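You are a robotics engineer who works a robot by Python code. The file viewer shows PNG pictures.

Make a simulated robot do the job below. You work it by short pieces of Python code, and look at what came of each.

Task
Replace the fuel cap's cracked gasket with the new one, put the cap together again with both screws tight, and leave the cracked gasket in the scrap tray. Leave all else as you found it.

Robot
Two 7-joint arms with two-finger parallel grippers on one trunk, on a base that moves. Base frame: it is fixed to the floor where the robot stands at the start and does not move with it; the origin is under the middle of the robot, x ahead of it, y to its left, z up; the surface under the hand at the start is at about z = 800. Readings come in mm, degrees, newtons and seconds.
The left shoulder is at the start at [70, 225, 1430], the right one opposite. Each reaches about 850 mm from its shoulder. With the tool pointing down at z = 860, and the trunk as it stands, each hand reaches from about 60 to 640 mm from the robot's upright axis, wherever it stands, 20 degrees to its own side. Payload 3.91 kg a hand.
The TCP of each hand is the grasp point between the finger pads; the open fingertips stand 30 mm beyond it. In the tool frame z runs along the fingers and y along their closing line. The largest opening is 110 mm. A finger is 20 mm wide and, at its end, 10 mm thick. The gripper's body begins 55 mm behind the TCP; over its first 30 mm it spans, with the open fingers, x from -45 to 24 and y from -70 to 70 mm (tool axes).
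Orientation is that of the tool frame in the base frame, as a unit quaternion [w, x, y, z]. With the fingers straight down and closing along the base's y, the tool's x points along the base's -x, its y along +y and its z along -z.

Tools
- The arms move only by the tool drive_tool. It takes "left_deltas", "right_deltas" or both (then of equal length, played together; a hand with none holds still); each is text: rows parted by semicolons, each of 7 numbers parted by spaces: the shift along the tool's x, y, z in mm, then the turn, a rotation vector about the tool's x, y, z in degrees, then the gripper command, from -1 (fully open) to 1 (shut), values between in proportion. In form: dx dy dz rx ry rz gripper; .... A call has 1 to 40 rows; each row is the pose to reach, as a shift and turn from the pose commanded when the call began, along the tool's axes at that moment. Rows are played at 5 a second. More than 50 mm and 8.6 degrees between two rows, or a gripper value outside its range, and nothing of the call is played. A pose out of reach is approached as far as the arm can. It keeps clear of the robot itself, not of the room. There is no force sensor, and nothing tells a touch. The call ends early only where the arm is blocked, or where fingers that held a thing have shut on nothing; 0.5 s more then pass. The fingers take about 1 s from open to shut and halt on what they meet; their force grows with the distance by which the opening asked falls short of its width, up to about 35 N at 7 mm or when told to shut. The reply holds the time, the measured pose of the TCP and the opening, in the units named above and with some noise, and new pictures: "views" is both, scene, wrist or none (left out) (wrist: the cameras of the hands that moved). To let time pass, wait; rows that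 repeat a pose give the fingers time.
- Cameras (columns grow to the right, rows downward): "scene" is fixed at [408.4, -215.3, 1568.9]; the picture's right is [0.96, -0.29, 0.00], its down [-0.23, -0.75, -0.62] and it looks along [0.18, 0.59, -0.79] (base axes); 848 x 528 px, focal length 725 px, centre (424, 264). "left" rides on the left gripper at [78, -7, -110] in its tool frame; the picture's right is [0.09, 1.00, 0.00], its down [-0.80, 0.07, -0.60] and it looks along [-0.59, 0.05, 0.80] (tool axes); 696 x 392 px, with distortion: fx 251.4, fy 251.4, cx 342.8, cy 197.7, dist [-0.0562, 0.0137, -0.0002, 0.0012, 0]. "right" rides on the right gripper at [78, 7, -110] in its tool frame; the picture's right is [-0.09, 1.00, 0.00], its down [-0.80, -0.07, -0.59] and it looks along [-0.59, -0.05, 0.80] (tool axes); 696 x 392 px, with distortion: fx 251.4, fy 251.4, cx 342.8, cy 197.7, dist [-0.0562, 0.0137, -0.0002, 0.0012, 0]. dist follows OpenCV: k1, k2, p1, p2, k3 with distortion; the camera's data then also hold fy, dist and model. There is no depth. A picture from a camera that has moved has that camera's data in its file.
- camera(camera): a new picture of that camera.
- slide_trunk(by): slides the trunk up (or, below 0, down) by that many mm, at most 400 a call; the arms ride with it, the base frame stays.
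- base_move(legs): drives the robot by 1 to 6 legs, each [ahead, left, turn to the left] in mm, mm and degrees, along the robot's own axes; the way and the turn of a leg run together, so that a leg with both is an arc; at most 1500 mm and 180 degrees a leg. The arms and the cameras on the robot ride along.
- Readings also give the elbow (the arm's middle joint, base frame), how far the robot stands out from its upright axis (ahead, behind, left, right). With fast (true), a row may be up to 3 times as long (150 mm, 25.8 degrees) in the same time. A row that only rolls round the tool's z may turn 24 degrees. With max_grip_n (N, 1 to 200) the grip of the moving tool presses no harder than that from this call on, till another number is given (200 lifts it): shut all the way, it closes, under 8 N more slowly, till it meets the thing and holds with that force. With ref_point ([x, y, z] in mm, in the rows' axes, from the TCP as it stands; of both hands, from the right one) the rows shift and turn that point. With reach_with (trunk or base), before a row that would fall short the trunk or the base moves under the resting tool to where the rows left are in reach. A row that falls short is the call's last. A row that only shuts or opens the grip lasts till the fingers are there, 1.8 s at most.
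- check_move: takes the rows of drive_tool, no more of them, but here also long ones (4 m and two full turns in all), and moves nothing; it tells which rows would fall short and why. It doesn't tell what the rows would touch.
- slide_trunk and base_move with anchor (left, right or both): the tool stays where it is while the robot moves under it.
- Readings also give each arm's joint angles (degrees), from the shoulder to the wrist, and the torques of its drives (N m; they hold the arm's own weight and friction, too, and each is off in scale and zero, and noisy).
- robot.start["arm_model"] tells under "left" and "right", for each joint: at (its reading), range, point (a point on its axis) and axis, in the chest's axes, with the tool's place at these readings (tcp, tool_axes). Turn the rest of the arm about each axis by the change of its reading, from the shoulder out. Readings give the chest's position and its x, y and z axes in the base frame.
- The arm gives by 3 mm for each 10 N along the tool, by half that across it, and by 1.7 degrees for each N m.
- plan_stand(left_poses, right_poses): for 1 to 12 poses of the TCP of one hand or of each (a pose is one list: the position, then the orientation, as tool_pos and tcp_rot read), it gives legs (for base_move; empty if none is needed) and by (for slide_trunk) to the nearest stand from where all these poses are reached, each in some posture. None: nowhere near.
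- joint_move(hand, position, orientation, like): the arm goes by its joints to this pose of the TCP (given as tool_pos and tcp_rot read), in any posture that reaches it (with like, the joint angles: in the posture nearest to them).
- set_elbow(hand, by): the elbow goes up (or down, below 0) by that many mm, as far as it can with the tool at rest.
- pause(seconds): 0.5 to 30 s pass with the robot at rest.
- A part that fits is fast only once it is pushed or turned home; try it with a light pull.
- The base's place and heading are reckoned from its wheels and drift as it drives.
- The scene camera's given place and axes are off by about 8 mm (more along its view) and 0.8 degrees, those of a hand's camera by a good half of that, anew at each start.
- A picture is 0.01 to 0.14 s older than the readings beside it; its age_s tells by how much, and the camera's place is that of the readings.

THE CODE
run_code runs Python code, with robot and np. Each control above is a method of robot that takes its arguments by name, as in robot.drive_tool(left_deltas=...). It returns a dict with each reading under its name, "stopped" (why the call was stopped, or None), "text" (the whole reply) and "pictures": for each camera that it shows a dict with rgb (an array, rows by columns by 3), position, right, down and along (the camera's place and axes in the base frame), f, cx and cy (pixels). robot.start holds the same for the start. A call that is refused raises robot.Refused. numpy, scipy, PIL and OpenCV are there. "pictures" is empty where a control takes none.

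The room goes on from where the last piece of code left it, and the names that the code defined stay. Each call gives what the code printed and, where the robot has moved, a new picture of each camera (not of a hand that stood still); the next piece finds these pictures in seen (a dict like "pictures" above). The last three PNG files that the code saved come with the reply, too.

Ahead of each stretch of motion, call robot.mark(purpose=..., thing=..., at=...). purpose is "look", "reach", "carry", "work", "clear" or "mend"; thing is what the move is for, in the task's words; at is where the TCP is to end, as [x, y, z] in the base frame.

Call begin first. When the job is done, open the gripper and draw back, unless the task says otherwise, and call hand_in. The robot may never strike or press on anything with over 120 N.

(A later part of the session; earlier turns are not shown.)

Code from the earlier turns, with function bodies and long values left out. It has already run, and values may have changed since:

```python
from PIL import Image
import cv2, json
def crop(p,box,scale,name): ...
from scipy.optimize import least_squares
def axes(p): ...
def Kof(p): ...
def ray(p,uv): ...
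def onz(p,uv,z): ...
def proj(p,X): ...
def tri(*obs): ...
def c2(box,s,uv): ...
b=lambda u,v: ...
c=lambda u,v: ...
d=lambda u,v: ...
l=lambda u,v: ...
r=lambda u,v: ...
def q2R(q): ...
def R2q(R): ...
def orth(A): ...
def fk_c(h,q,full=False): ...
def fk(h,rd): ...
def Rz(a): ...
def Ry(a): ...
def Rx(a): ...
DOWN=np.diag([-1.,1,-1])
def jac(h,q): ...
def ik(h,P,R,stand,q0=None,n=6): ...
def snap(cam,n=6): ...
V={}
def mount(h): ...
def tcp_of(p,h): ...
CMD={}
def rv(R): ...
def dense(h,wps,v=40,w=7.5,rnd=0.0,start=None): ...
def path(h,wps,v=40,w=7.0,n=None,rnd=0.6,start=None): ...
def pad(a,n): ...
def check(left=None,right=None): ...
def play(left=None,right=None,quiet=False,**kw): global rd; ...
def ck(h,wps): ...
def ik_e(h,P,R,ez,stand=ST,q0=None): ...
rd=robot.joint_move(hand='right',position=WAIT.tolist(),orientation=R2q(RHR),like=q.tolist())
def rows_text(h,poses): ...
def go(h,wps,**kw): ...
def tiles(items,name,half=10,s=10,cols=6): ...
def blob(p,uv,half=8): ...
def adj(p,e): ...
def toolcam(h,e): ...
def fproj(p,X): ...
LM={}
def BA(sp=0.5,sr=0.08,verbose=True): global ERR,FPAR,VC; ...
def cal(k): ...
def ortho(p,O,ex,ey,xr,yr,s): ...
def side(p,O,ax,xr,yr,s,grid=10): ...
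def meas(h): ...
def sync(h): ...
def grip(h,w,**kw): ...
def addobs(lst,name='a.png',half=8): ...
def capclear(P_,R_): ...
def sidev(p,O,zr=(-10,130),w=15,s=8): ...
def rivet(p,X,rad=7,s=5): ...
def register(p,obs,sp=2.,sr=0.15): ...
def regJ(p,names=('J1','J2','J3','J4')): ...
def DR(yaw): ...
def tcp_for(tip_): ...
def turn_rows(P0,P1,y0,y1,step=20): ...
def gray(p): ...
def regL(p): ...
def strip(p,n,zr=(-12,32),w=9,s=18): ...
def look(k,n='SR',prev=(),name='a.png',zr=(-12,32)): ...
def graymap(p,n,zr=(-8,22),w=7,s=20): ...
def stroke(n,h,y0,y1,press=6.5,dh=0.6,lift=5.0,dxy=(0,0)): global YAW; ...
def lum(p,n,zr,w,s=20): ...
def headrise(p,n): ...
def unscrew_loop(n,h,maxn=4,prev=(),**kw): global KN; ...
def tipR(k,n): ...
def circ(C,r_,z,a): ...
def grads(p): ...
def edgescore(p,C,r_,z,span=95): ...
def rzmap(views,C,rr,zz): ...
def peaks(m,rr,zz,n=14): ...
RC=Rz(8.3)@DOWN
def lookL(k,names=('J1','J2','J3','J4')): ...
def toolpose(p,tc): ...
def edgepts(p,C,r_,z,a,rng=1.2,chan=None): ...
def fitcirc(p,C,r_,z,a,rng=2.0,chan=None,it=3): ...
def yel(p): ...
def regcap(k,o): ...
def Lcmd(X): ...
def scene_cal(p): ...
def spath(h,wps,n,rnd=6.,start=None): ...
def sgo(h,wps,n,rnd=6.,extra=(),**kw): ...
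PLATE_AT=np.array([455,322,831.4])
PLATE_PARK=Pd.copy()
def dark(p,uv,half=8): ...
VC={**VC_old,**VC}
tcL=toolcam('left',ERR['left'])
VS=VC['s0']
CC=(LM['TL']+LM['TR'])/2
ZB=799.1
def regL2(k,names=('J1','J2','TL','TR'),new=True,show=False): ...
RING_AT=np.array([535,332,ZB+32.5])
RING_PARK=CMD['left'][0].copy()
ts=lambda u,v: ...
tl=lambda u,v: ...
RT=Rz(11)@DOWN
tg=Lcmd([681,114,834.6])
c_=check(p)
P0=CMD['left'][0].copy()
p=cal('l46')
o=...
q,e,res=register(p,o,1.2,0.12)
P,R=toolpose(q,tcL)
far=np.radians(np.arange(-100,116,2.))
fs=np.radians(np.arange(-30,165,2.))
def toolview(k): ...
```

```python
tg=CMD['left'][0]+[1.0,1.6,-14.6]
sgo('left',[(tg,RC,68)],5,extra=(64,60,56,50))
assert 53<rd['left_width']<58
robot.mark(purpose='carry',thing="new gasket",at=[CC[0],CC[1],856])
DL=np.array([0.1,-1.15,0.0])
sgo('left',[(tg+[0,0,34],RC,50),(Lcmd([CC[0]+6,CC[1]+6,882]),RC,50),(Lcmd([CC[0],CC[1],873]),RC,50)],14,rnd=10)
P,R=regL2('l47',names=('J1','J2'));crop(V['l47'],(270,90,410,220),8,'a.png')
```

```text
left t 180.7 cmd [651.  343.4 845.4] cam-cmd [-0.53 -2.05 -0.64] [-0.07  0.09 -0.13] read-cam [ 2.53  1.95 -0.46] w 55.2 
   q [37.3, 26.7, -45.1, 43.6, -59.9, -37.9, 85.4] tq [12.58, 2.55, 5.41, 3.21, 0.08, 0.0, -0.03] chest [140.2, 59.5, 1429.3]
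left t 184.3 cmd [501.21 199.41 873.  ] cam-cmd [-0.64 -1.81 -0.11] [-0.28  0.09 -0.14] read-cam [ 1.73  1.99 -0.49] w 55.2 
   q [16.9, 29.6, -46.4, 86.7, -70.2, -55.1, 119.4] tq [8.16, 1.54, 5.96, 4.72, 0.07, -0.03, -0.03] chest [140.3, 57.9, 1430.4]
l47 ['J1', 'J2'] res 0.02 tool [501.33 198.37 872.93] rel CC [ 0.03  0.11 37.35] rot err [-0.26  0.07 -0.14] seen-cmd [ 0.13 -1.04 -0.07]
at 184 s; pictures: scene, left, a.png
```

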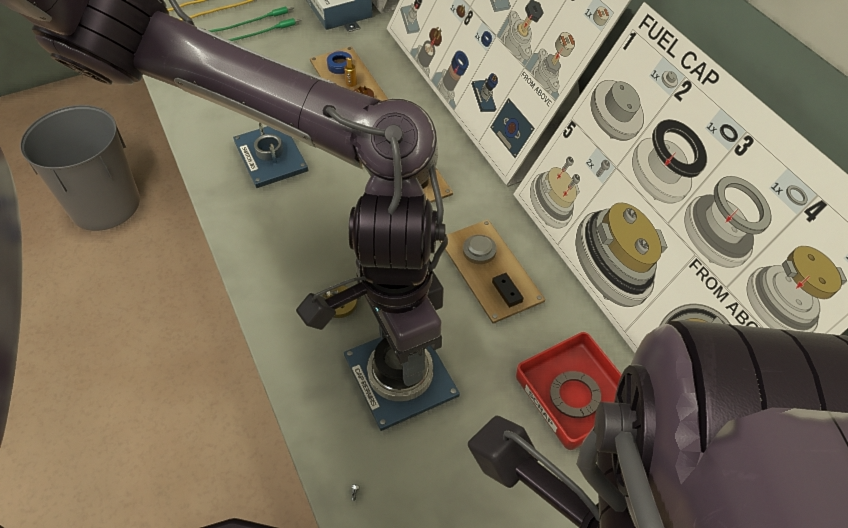

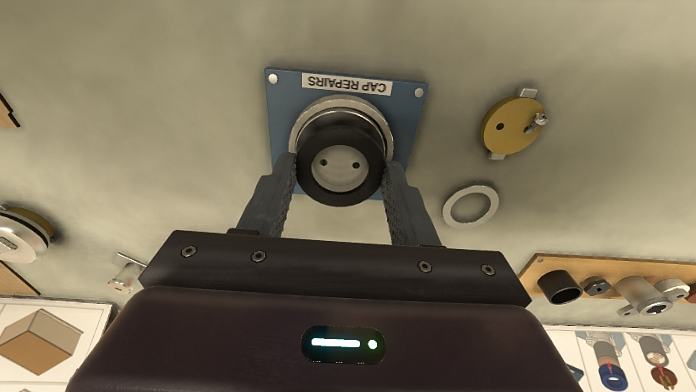

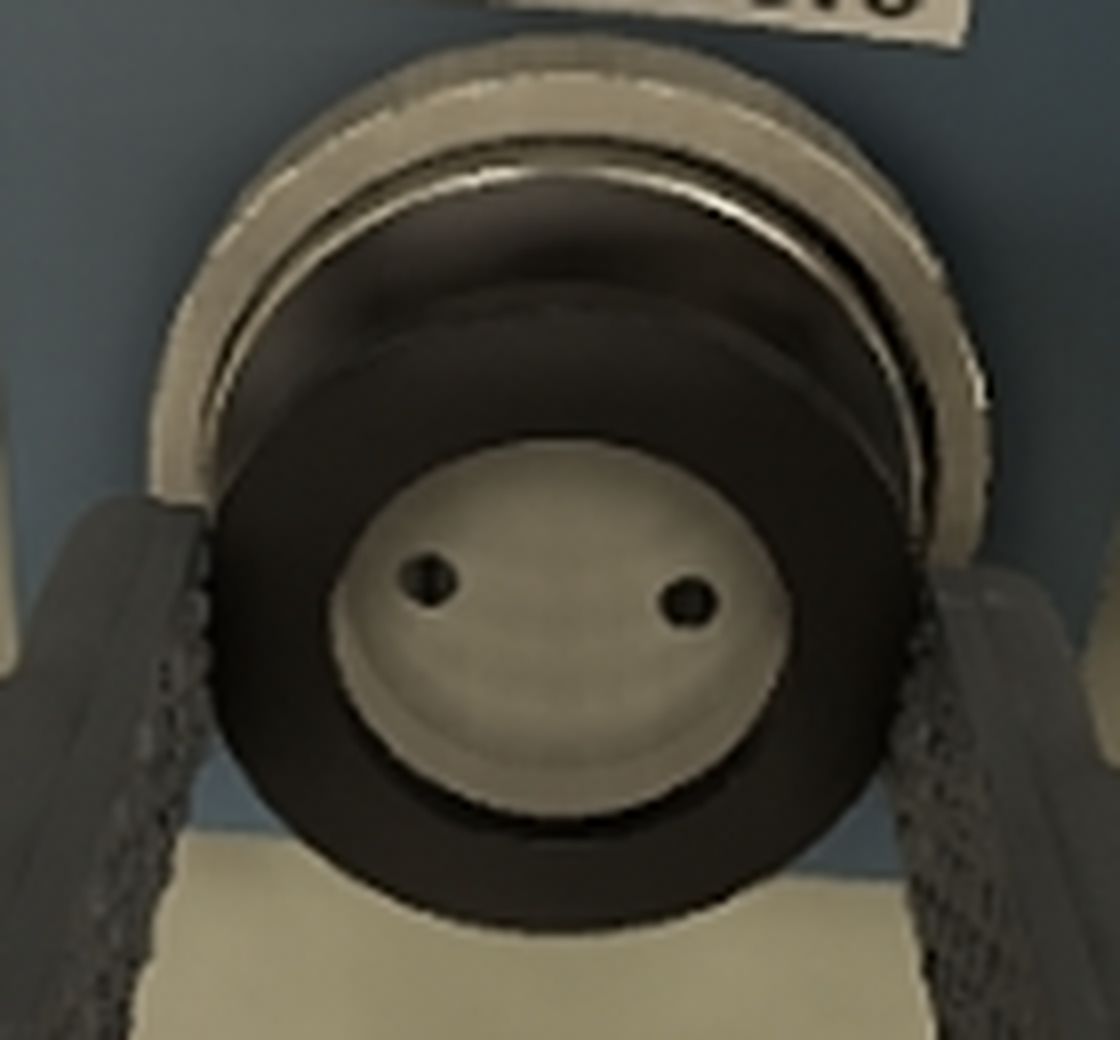

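```python
def holes_now(k):
    p=VC[k]; X=[onz(p,dark(p,proj(p,LM[n])),LM[n][2]) for n in('TL','TR')]
    return (X[0]+X[1])/2,np.degrees(np.arctan2(*(X[0]-X[1])[:2][::-1]))-90,np.linalg.norm(X[0]-X[1])
for k in('l36','l42','l47'): print(k,holes_now(k))
tv=toolview('l47')
fo=fitcirc(tv,[0,0],28.5,27.2,np.radians(np.arange(110,251,2.)));fi=fitcirc(tv,[0.2,0],18.5,27.2,np.radians(np.arange(-90,90,2.)),rng=1.2);fb=fitcirc(tv,[0.2,0],18.5,32.2,np.radians(np.arange(100,261,2.)),rng=1.2)
print(fo,fi,fb)
# along tool x: near edge of the bore (top) and far edge (bottom)
xc=((fi[0][0]+fi[1])+(fb[0][0]-fb[1]))/2; yc=(fi[0][1]+fb[0][1])/2; print('bore in tool',xc,yc,'r',((fi[0][0]+fi[1])-(fb[0][0]-fb[1]))/2)
G_=P+R@[xc,yc,32.2];print('gasket bottom centre',G_,'minus boss',G_-holes_now('l47')[0])
```

```text
l36 (array([501.29, 198.28, 835.58]), np.float64(7.42927166647118), np.float64(21.908341015692862))
l42 (array([501.32, 198.28, 835.58]), np.float64(7.433324861930814), np.float64(21.86218485096255))
l47 (array([501.35, 198.21, 835.58]), np.float64(7.772798858534301), np.float64(22.0197229120122))
(array([0.12, 0.01]), np.float64(28.711477604816274), np.float64(0.08734133664843924), 71) (array([-0.07,  0.22]), np.float64(18.43996960931728), np.float64(0.08868992349033), 90) (array([-0.92,  0.11]), np.float64(18.700442616216527), np.float64(0.08684014967250064), 81)
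bore in tool -0.6274741705548266 0.16305211118071247 r 18.995842314166097
gasket bottom centre [501.89 198.47 840.73] minus boss [0.54 0.26 5.15]
at 184 s; pictures: none, as the robot has not moved
```

```python
sgo('left',[(CMD['left'][0]+[-0.1,-0.25,-8.5],RC,50)],5)
P,R=regL2('l48')
Image.fromarray(np.hstack([cv2.resize(V[k]['rgb'][90:215,275:405],None,fx=5,fy=5,interpolation=cv2.INTER_CUBIC) for k in('l47','l48')])).save('a.png')
print(fitcirc(toolview('l48'),[0,0],28.5,27.2,np.radians(np.arange(110,251,2.))))
```

```text
left t 185.6 cmd [501.11 199.16 864.5 ] cam-cmd [ 0.95  0.58 -2.28] [-0.22  0.09 -0.06] read-cam [-0.05  0.16  1.08] w 55.2 
   q [16.8, 29.6, -47.3, 85.3, -67.5, -54.6, 117.2] tq [8.04, 1.0, 5.8, 4.91, 0.13, -0.1, -0.04] chest [140.4, 57.8, 1430.4]
l48 ['J1', 'J2', 'TL', 'TR'] res 0.11 tool [501.54 198.91 863.82] rel CC [ 0.23  0.64 28.24] rot err [-0.22  0.09 -0.1 ] seen-cmd [ 0.43 -0.26 -0.68]
(array([ 0.06, -0.  ]), np.float64(28.700872718388705), np.float64(0.07216068089341832), 71)
at 186 s; pictures: scene, left, a.png
```

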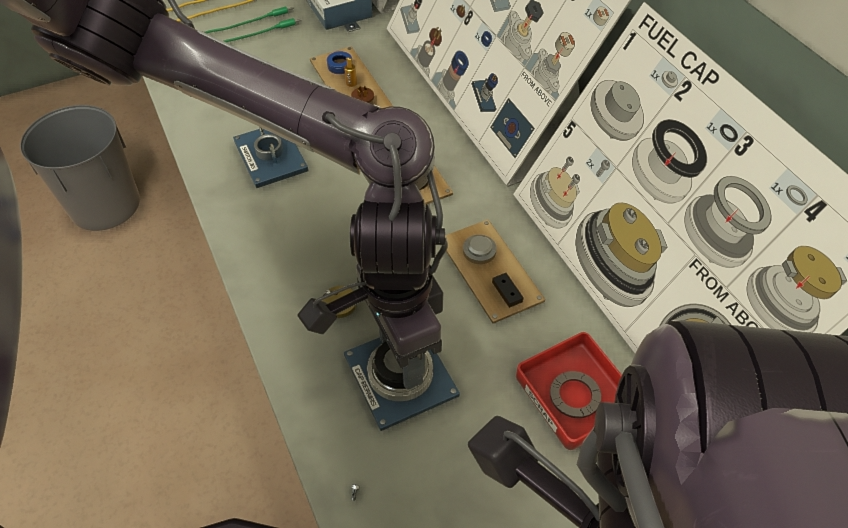

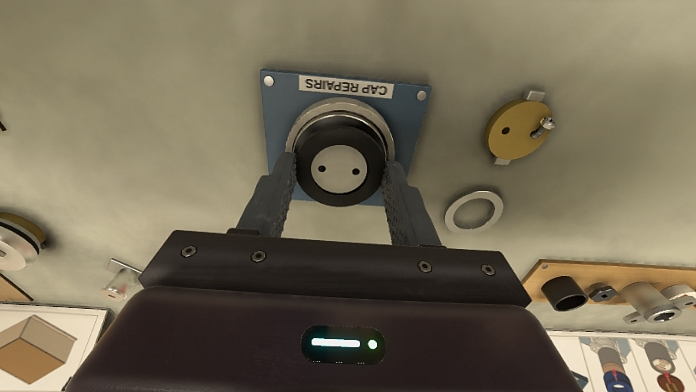

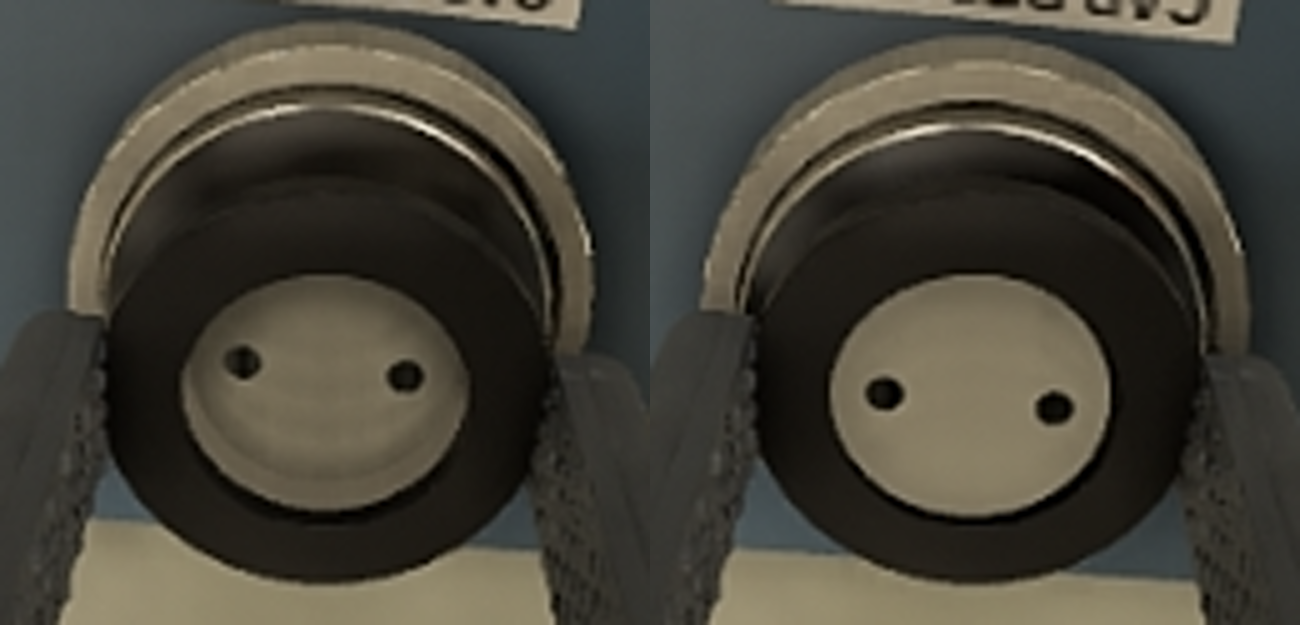

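```python
tg=np.r_[CMD['left'][0][:2]+[-0.15,-0.3],854.0]
robot.mark(purpose='work',thing="new gasket",at=[CC[0],CC[1],856])
sgo('left',[(tg,RC,50)],5)
P,R=regL2('l49');print(holes_now('l49'))
assert P[2]<857
robot.mark(purpose='clear',thing="new gasket",at=[CC[0],CC[1],857])
t2=tg+[0,0,1.8]
play([(t2,RC,50),(t2,RC,57),(t2,RC,62),(t2,RC,68)])
P,R=regL2('l50');print(holes_now('l50'),'gasket',fitcirc(VC['l50'],CC,28.5,828.7,np.radians(np.arange(-60,75,2.)),rng=1.5))
rg=[fitcirc(VC[k],RING_AT,26,ZB+5.1,np.radians(np.arange(-40,150,2.)),rng=2) for k in('l47','l48','l50')];print(rg)
robot.mark(purpose='reach',thing="fuel cap's steel ring",at=RING_AT.tolist())
sgo('left',[(t2+[0,0,23],RC,68),(np.r_[RING_PARK[:2]*0.75+t2[:2]*0.25,877],RC,68),(RING_PARK+[0,0,25],RC,68),(RING_PARK+[0,0,10],RC,68)],12,rnd=8)
P,R=regL2('l51',names=('J1','J2','J3','J4','TL','TR'));print(fitcirc(VC['l51'],RING_AT,26,ZB+5.1,np.radians(np.arange(-100,115,2.)),rng=2))
crop(V['l51'],(20,50,240,210),5,'a.png')
```

```text
left t 186.8 cmd [500.96 198.86 854.  ] cam-cmd [ 0.79 -0.03  0.82] [ 0.03 -0.01 -0.04] read-cam [-0.54 -0.44 -1.22] w 55.2 
   q [16.9, 29.3, -48.3, 83.8, -64.8, -54.3, 115.1] tq [7.53, 1.22, 4.74, 3.55, 0.38, -0.04, -0.07] chest [139.8, 57.8, 1430.6]
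l49 ['J1', 'J2', 'TL', 'TR'] res 0.21 tool [501.24 198.06 855.3 ] rel CC [-0.06 -0.2  19.72] rot err [ 0.05  0.   -0.09] seen-cmd [ 0.29 -0.8   1.3 ]
(array([501.32, 198.35, 835.58]), np.float64(7.722079416042433), np.float64(21.832949557507256))
left t 188.3 cmd [500.96 198.86 855.8 ] cam-cmd [ 0.09 -0.08 -0.01] [ 0.03 -0.21 -0.09] read-cam [-0.04 -0.48 -1.89] w 68.4 
   q [16.7, 29.5, -48.4, 84.2, -64.4, -54.5, 115.1] tq [7.98, 1.03, 6.14, 5.0, -0.03, -0.14, 0.0] chest [140.3, 57.8, 1430.4]
l50 ['J1', 'J2', 'TL', 'TR'] res 0.2 tool [501.11 198.03 855.35] rel CC [-0.19 -0.23 19.77] rot err [ 0.04 -0.21 -0.11] seen-cmd [ 0.16 -0.83 -0.45]
(array([501.36, 198.34, 835.58]), np.float64(7.6452063367689505), np.float64(21.819232020929658)) gasket (array([500.93, 198.14]), np.float64(28.410175708115727), np.float64(0.07348714306797532), 68)
[(array([532.59, 329.85]), np.float64(27.808003633698956), np.float64(0.24608846766791004), 71), (array([535.48, 330.69]), np.float64(25.359124531100203), np.float64(0.2782635302164671), 53), (array([534.45, 329.54]), np.float64(26.061232778088524), np.float64(0.1782067021541991), 57)]
left t 191.1 cmd [535.3  333.05 841.2 ] cam-cmd [ 1.05  0.12 -0.91] [-0.11 -0.17 -0.05] read-cam [-0.05  1.23  0.81] w 68.4 
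   q [16.6, 40.2, -42.0, 76.2, -60.1, -41.4, 99.0] tq [8.11, 4.45, 6.87, 3.63, 0.21, -0.17, -0.04] chest [137.8, 58.3, 1429.1]
l51 ['J3', 'J4', 'TL', 'TR'] res 0.2 tool [535.73 332.58 840.94] rel CC [ 34.43 134.32   5.35] rot err [-0.06 -0.16 -0.06] seen-cmd [ 0.43 -0.47 -0.26]
(array([535.12, 330.9 ]), np.float64(25.63353023890964), np.float64(0.09038916854360224), 108)
at 191 s; pictures: scene, left, a.png
```

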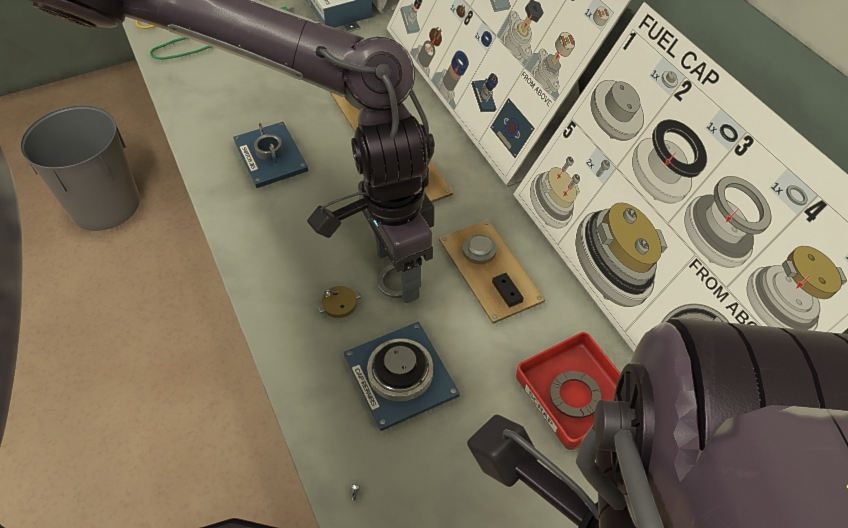

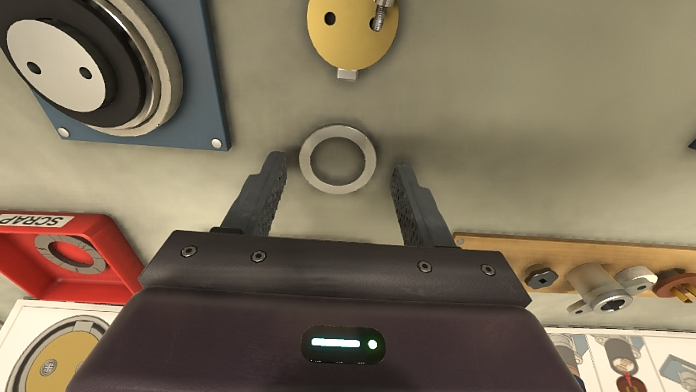

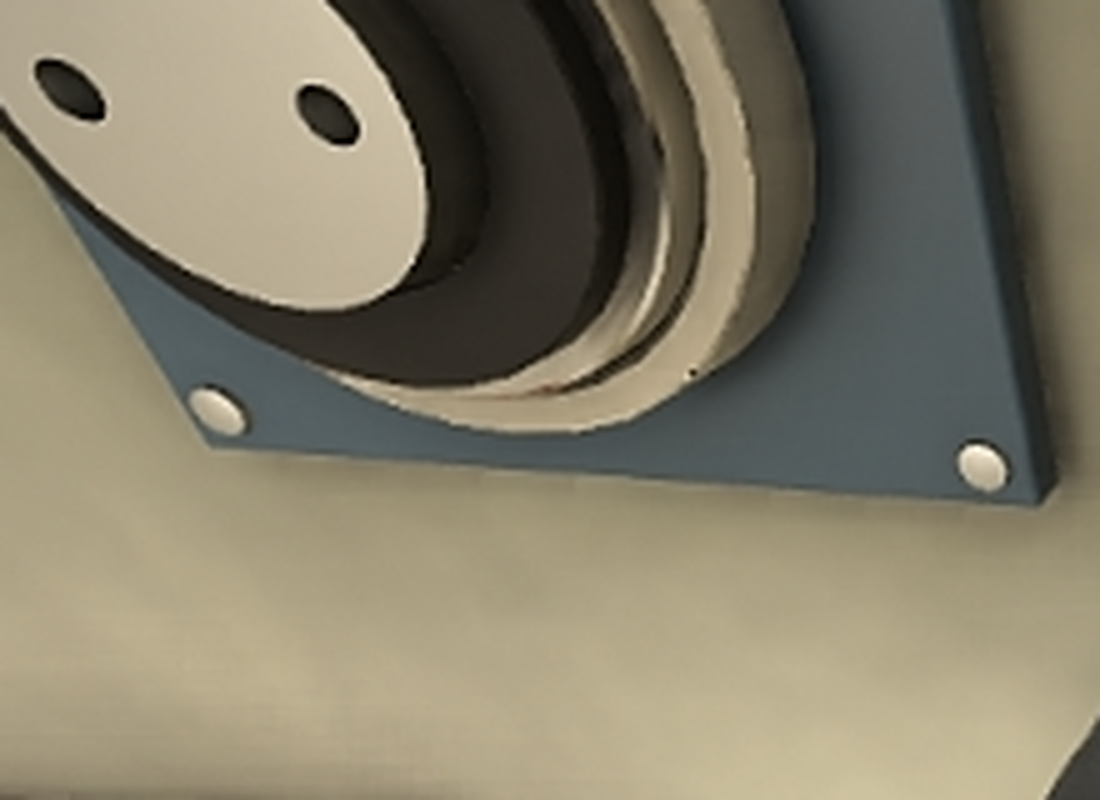

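```python
tg=CMD['left'][0]+[-0.4,-1.6,-9.7]
sgo('left',[(tg,RC,64)],4,extra=(59,55,51,46))
P,R=regL2('l52',names=('J1','J2','J3','J4','TL','TR')); RZ=P[2]-ZB
assert 48<rd['left_width']<52.5
robot.mark(purpose='carry',thing="fuel cap's steel ring",at=[CC[0],CC[1],861])
DL=np.array([0.25,-0.75,-0.3])
sgo('left',[(tg+[0,0,24],RC,46),(np.r_[tg[:2]*0.5+CC[:2]*0.5,878],RC,46),(Lcmd([CC[0],CC[1]+3,879]),RC,46),(Lcmd([CC[0],CC[1],871.5]),RC,46)],12,rnd=10)
P,R=regL2('l53');print(holes_now('l53'),RZ)
for k,z in(('l38',27.4),('l39',27.4),('l40',27.4),('l52',RZ-5.1),('l53',RZ-5.1)): print(k,fitcirc(toolview(k),[0,0],26,z,np.radians(np.arange(110,251,2.))),fitcirc(toolview(k),[0,0],18.7,z,np.radians(np.arange(-80,80,2.)),rng=1))
Image.fromarray(np.hstack([cv2.resize(V[k]['rgb'][90:215,275:405],None,fx=5,fy=5,interpolation=cv2.INTER_CUBIC) for k in('l39','l53')])).save('a.png')
```

```text
left t 193.6 cmd [534.9  331.45 831.5 ] cam-cmd [ 1.66 -0.   -2.1 ] [-0.16  0.19 -0.07] read-cam [-0.56  0.55  2.1 ] w 49.8 
   q [16.9, 39.2, -42.7, 74.0, -58.7, -41.1, 97.5] tq [8.39, 4.28, 6.83, 3.37, 0.05, 0.12, -0.07] chest [137.8, 58.2, 1429.2]
l52 ['J3', 'TL', 'TR'] res 0.47 tool [535.52 330.83 830.91] rel CC [ 34.22 132.57  -4.68] rot err [-0.12  0.18 -0.05] seen-cmd [ 0.62 -0.62 -0.59]
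left t 196.5 cmd [501.06 199.01 871.8 ] cam-cmd [-0.38 -0.5  -0.47] [-0.21 -0.07 -0.1 ] read-cam [ 0.63  0.79 -0.13] w 49.3 
   q [16.4, 29.6, -46.2, 86.7, -69.5, -55.4, 118.7] tq [7.87, 1.67, 5.82, 4.68, 0.23, 0.11, -0.06] chest [139.0, 57.5, 1430.5]
l53 ['J1', 'J2', 'TL', 'TR'] res 0.13 tool [500.82 198.47 871.63] rel CC [-0.48  0.21 36.04] rot err [-0.18 -0.07 -0.12] seen-cmd [-0.23 -0.54 -0.17]
(array([501.3 , 198.33, 835.58]), np.float64(7.537231376278953), np.float64(21.93823624523703)) 31.80744896794249
l38 (array([ 2.47, -1.66]), np.float64(28.47031220044691), np.float64(0.19506767621828303), 57) (array([1.  , 0.05]), np.float64(17.266656302863808), np.float64(0.18432829656121896), 61)
l39 (array([0.44, 0.04]), np.float64(25.89236600313179), np.float64(0.1514829047379429), 70) (array([0.18, 0.13]), np.float64(18.263469141694948), np.float64(0.09915482091599159), 80)
l40 (array([0.09, 0.14]), np.float64(25.61232906055838), np.float64(0.09627267146517227), 71) (array([0.17, 0.12]), np.float64(18.214008281621613), np.float64(0.08706131562015607), 80)
l52 (array([0.7 , 0.06]), np.float64(25.76567154213297), np.float64(0.0806428240813375), 71) (array([0.49, 0.04]), np.float64(18.261385680749942), np.float64(0.08530086741911802), 80)
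l53 (array([0.81, 0.06]), np.float64(25.852254997604525), np.float64(0.11253228830032569), 70) (array([0.69, 0.06]), np.float64(18.20640793819618), np.float64(0.10157010754801199), 80)
at 196 s; pictures: scene, left, a.png
```

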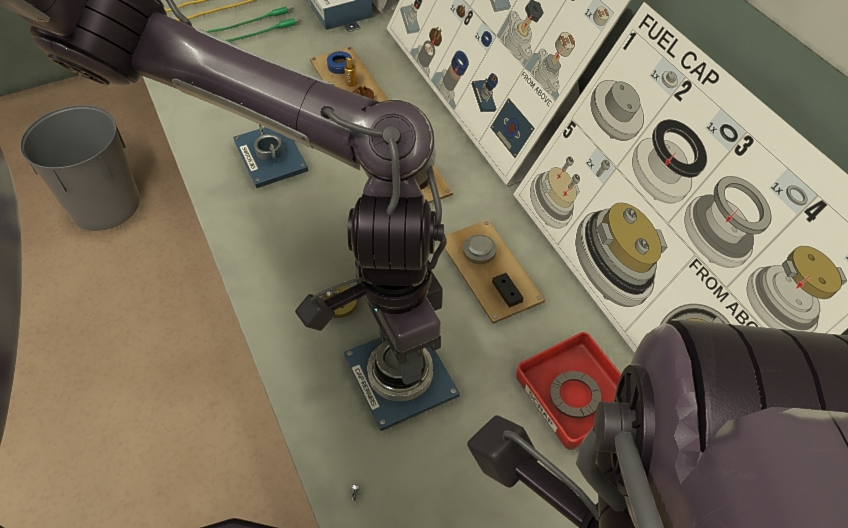

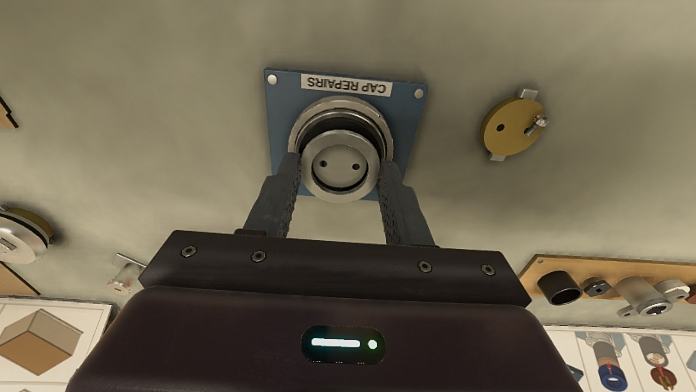

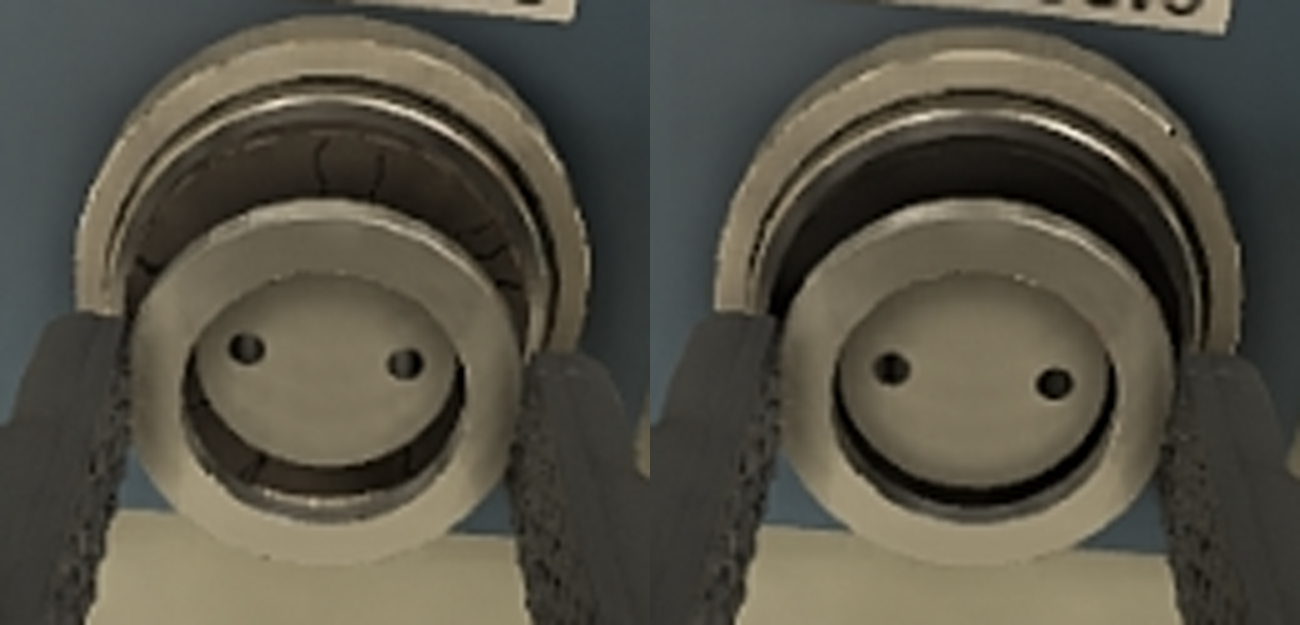

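```python
P0=CMD['left'][0];t1=P0+[0.55,-0.35,-2.5];t2=t1+[0,0,-5]
sgo('left',[(t1,RC,46),(t2,RC,46)],5,rnd=1)
P,R=regL2('l54');print(holes_now('l54'),fitcirc(toolview('l54'),[0,0],26,RZ-5.1,np.radians(np.arange(110,251,2.)),rng=1))
Image.fromarray(np.hstack([cv2.resize(V[k]['rgb'][90:215,275:405],None,fx=5,fy=5,interpolation=cv2.INTER_CUBIC) for k in('l53','l54')])).save('a.png')
```

```text
left t 197.6 cmd [501.61 198.66 864.3 ] cam-cmd [ 0.99 -0.71 -0.47] [-0.27 -0.09 -0.06] read-cam [0.81 0.85 0.07] w 49.3 
   q [16.5, 29.4, -46.9, 85.3, -67.2, -55.0, 116.8] tq [8.15, 1.15, 5.89, 5.2, 0.17, 0.03, -0.06] chest [139.1, 57.4, 1430.5]
l54 ['J1', 'J2', 'TL', 'TR'] res 0.24 tool [502.03 198.39 863.87] rel CC [ 0.72  0.12 28.28] rot err [-0.22 -0.07 -0.08] seen-cmd [ 0.42 -0.28 -0.43]
(array([501.29, 198.35, 835.58]), np.float64(7.667727066150675), np.float64(21.8001371112787)) (array([0.74, 0.04]), np.float64(25.80006898877615), np.float64(0.09591734604134317), 64)
at 198 s; pictures: scene, left, a.png
```

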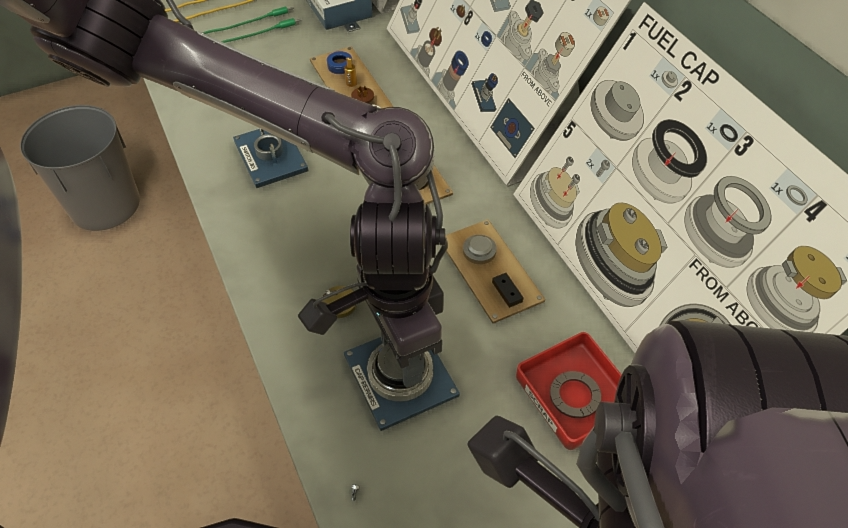

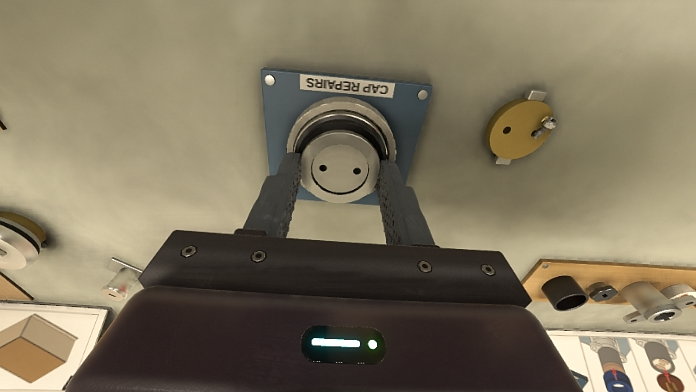

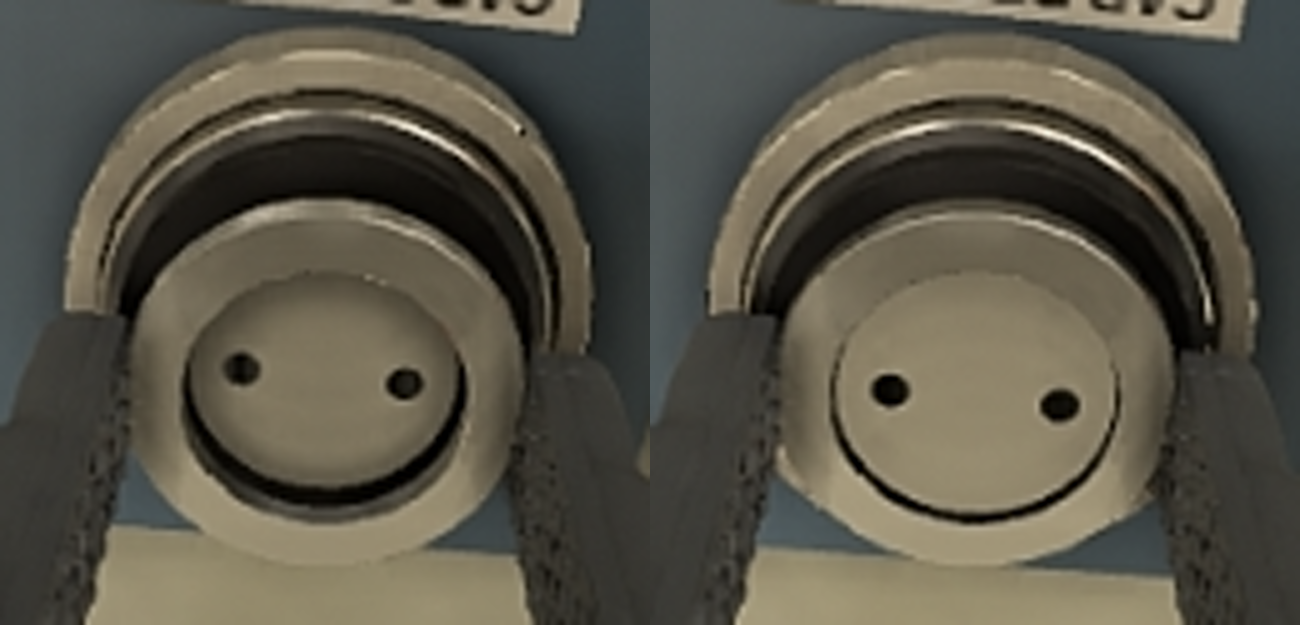

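```python
tg=np.r_[CMD['left'][0][:2]+[-0.2,-0.05],859.2]
robot.mark(purpose='work',thing="fuel cap's steel ring",at=[CC[0],CC[1],860.5])
sgo('left',[(tg,RC,46)],4)
P,R=regL2('l55');print(holes_now('l55'))
assert P[2]<861.4
robot.mark(purpose='clear',thing="fuel cap's steel ring",at=[CC[0],CC[1],861])
t2=tg+[0,0,1.8]
play([(t2,RC,46),(t2,RC,52),(t2,RC,57),(t2,RC,63)])
P,R=regL2('l56');print(holes_now('l56'),'ring',fitcirc(VC['l56'],CC,26,834.2,np.radians(np.arange(-60,75,2.)),rng=1.0))
robot.mark(purpose='reach',thing="fuel cap's brass plate",at=PLATE_AT.tolist())
sgo('left',[(t2+[0,0,20],RC,63),(np.r_[PLATE_PARK[:2]*0.75+t2[:2]*0.25,879],RC,63),(PLATE_PARK+[0,-1.5,32],RC,63),(PLATE_PARK+[0,-1.5,14],RC,63)],12,rnd=8)
P,R=regL2('l57');crop(V['l57'],(290,115,390,215),11,'a.png');crop(V['l57'],(20,85,240,245),5,'b.png')
```

```text
left t 198.5 cmd [501.41 198.61 859.2 ] cam-cmd [ 0.52 -0.8   0.08] [-0.13 -0.09 -0.14] read-cam [0.88 3.39 0.42] w 49.7 
   q [16.6, 29.3, -47.3, 84.6, -66.3, -54.7, 115.9] tq [7.48, 0.97, 5.48, 3.9, 0.09, 0.17, -0.07] chest [138.8, 57.4, 1430.7]
l55 ['J1', 'J2', 'TL', 'TR'] res 0.17 tool [501.94 198.28 860.6 ] rel CC [ 0.63  0.01 25.02] rot err [-0.1  -0.1  -0.12] seen-cmd [ 0.53 -0.34  1.4 ]
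(array([501.28, 198.3 , 835.58]), np.float64(7.451041529417935), np.float64(21.799914201017675))
left t 199.8 cmd [501.41 198.61 861.  ] cam-cmd [ 0.94 -1.2  -0.5 ] [-0.09  0.21 -0.12] read-cam [-0.45  1.38 -0.3 ] w 62.5 
   q [16.7, 29.0, -47.2, 84.4, -66.7, -54.9, 116.1] tq [7.89, 1.46, 5.82, 5.01, 0.07, -0.08, -0.01] chest [139.2, 57.3, 1430.5]
l56 ['J1', 'J2', 'TL', 'TR'] res 0.1 tool [501.98 197.35 860.57] rel CC [ 0.67 -0.92 24.99] rot err [-0.07  0.22 -0.14] seen-cmd [ 0.57 -1.27 -0.43]
(array([501.27, 198.3 , 835.58]), np.float64(7.708965146008239), np.float64(21.924816991680185)) ring (array([503.37, 199.05]), np.float64(24.380654083327464), np.float64(0.21641669741349645), 50)
left t 202.7 cmd [455.3  320.9  844.05] cam-cmd [ 0.49  0.77 -1.17] [-0.23  0.19 -0.17] read-cam [ 0.11 -0.37  0.62] w 62.5 
   q [4.5, 47.4, -41.9, 91.9, -55.8, -43.4, 104.5] tq [5.68, 5.06, 6.25, 3.87, 0.18, -0.17, -0.05] chest [138.2, 58.2, 1430.2]
l57 ['J1', 'J2', 'TL', 'TR'] res 0.19 tool [455.66 320.14 843.24] rel CC [-45.65 121.88   7.66] rot err [-0.23  0.19 -0.17] seen-cmd [ 0.36 -0.76 -0.81]
at 203 s; pictures: scene, left, a.png, b.png
```

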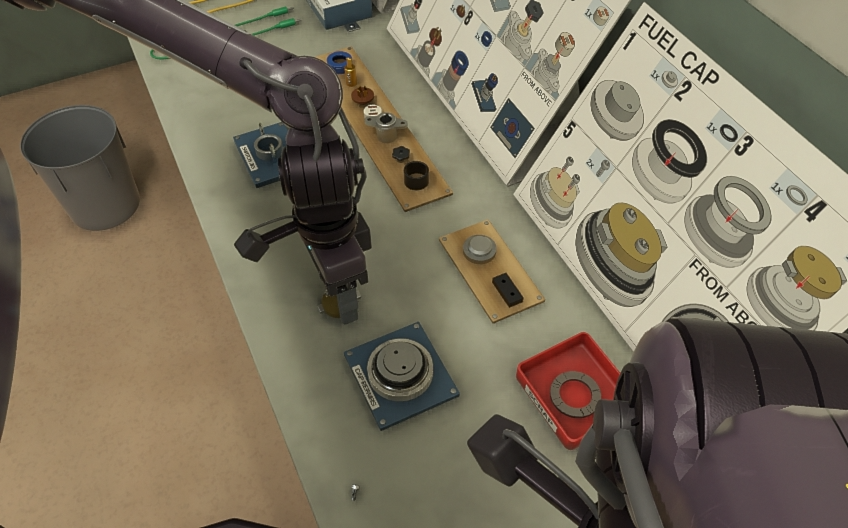

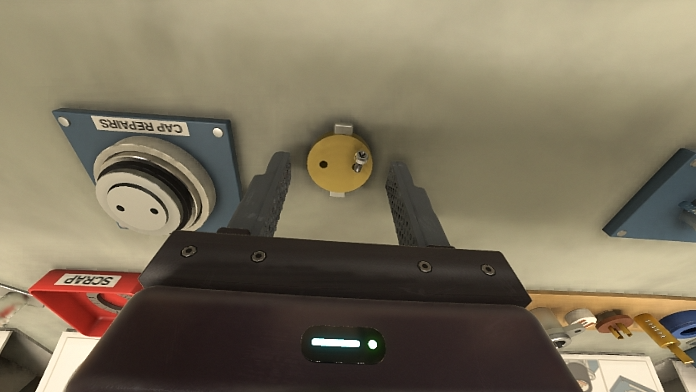

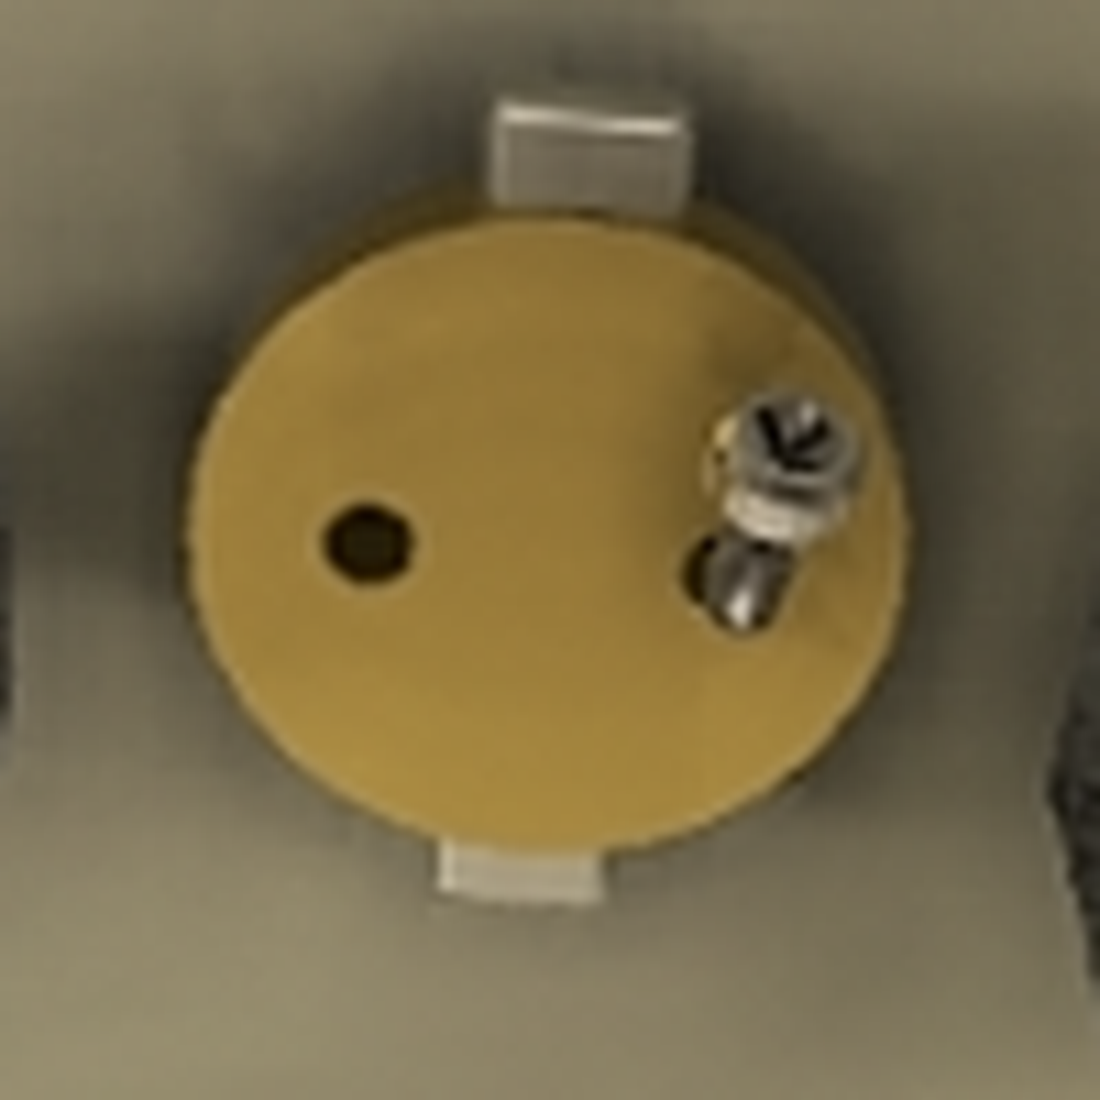

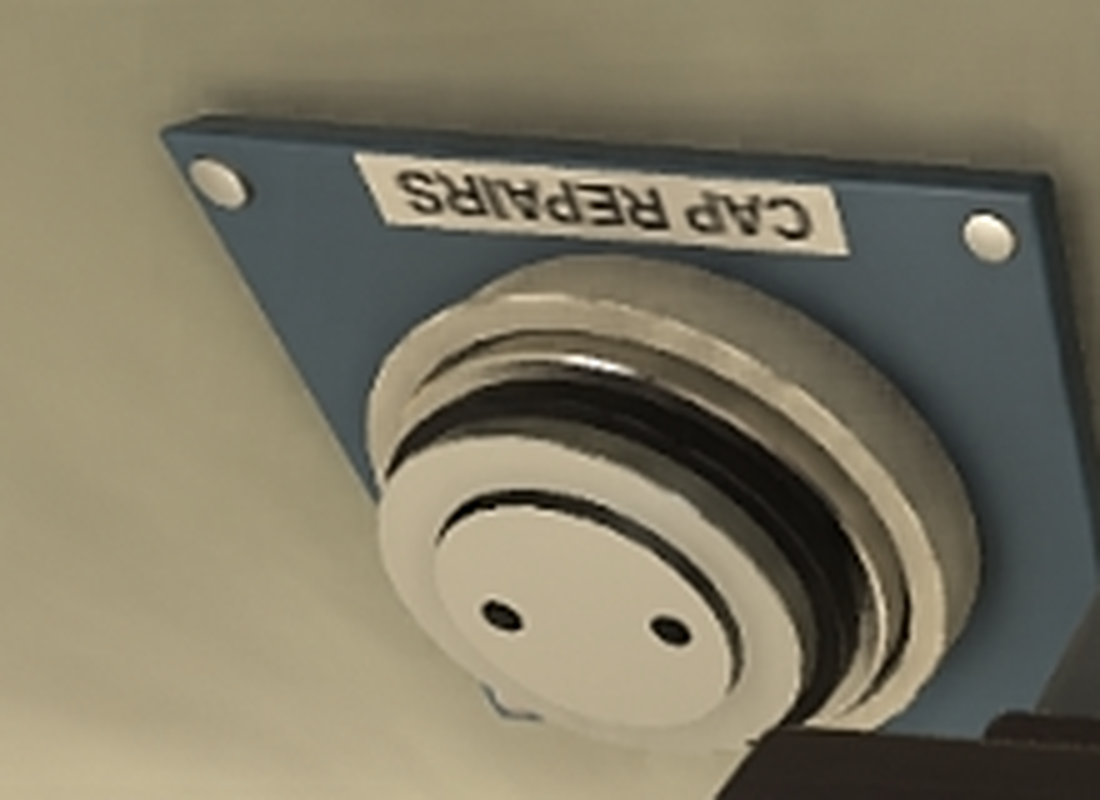

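```python
def plate_pose(p,C,z,yaw=8.3,holes=('R',),far0=None):
    a0=np.degrees(np.arctan2(*(np.array(C[:2])-p['position'][:2])[::-1]))
    a=np.arange(a0-85,a0+86,2.); a=a[np.abs((a-yaw+90)%180-90)>20]
    ch=(p['f32'][...,0]-p['f32'][...,2]).astype(np.float32); C=np.array(C[:2],float)
    for it in range(3):
        uv,w=edgepts(p,C,21.9,z,np.radians(a),2.0 if it==0 else 1.0,ch); X=np.array([onz(p,u,z)[:2] for u in uv])
        s=least_squares(lambda x:np.linalg.norm(X-x[:2],axis=1)-x[2],np.r_[C,21.9],loss='cauchy',f_scale=0.15); C=s.x[:2]
    out={'C':C,'r':s.x[2]}
    for h_ in holes:
        g=np.r_[C,z]+(11 if h_=='L' else -11)*Rz(yaw)[:,1]; out[h_]=onz(p,dark(p,proj(p,g)),z)[:2]
    return out
def oview(p,C,z,yaw,w=32,s=16):
    Q=Rz(yaw); im=ortho(p,[C[0],C[1],z],-Q[:,1],-Q[:,0],(-w,w),(-w,w),s).copy(); c0=int(w*s)
    for y in(-11,11): cv2.circle(im,(c0+int(y*s),c0),int(2.75*s),(0,255,255),1)
    cv2.circle(im,(c0,c0),int(22*s),(255,0,0),1)
    for y in(-6,6): cv2.line(im,(c0+y*s,0),(c0+y*s,2*c0),(0,255,0),1)
    return im
pp=plate_pose(VC['l57'],PLATE_AT,807.0);print(pp,np.degrees(np.arctan2(*(pp['C']-pp['R'])[::-1]))-90,np.linalg.norm(pp['C']-pp['R']))
print(onz(VC['l51'],dark(VC['l51'],(330,18)),807),plate_pose(VC['l35'],PLATE_AT,807.0))
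Image.fromarray(np.hstack([oview(VC[k],pp['R']+11*Rz(8.3)[:2,1],807.0,8.3,s=11) for k in('l57','l51')])).save('a.png')
```

```text
{'C': array([456.3 , 320.17]), 'r': np.float64(21.841134217111843), 'R': array([457.95, 309.38])} 8.684891721014637 10.911396350571621
[458.08 309.74 807.  ] {'C': array([456.35, 320.07]), 'r': np.float64(21.833301677178977), 'R': array([457.99, 309.31])}
at 203 s; pictures: a.png
```

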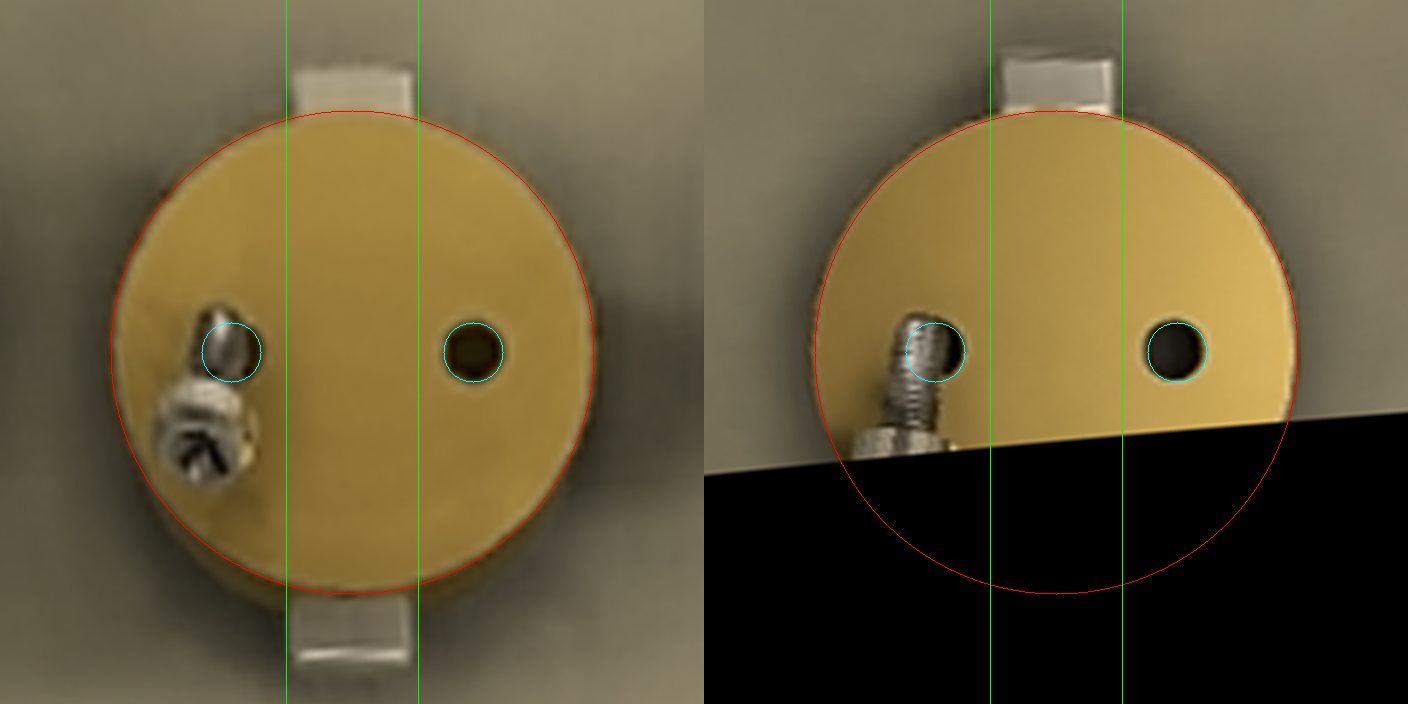

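```python
tg=CMD['left'][0]+[0.55,0.0,-11.2]
sgo('left',[(tg,RC,56)],4,extra=(52,48.5,45,45,41.5,38))
P,R=regL2('l58'); PZ=P[2]-807.0
pp=plate_pose(VC['l58'],PLATE_AT,807.0);print(pp,PZ)
crop(V['l58'],(290,115,390,215),10,'a.png')
```

```text
left t 205.9 cmd [455.85 320.9  832.85] cam-cmd [-0.48 -0.72 -1.25] [-0.04  0.15 -0.14] read-cam [1.33 1.12 1.2 ] w 43.1 
   q [4.6, 46.5, -42.8, 89.8, -53.4, -43.2, 102.3] tq [5.12, 4.79, 5.6, 3.91, -0.03, 0.19, -0.03] chest [138.1, 58.2, 1430.3]
l58 ['J1', 'J2', 'TL', 'TR'] res 0.19 tool [456.12 319.97 832.74] rel CC [-45.18 121.71  -2.84] rot err [-0.06  0.12 -0.12] seen-cmd [ 0.27 -0.93 -0.11]
{'C': array([456.43, 320.11]), 'r': np.float64(21.774453325722007), 'R': array([457.78, 309.32])} 25.744471588922124
at 206 s; pictures: scene, left, a.png
```

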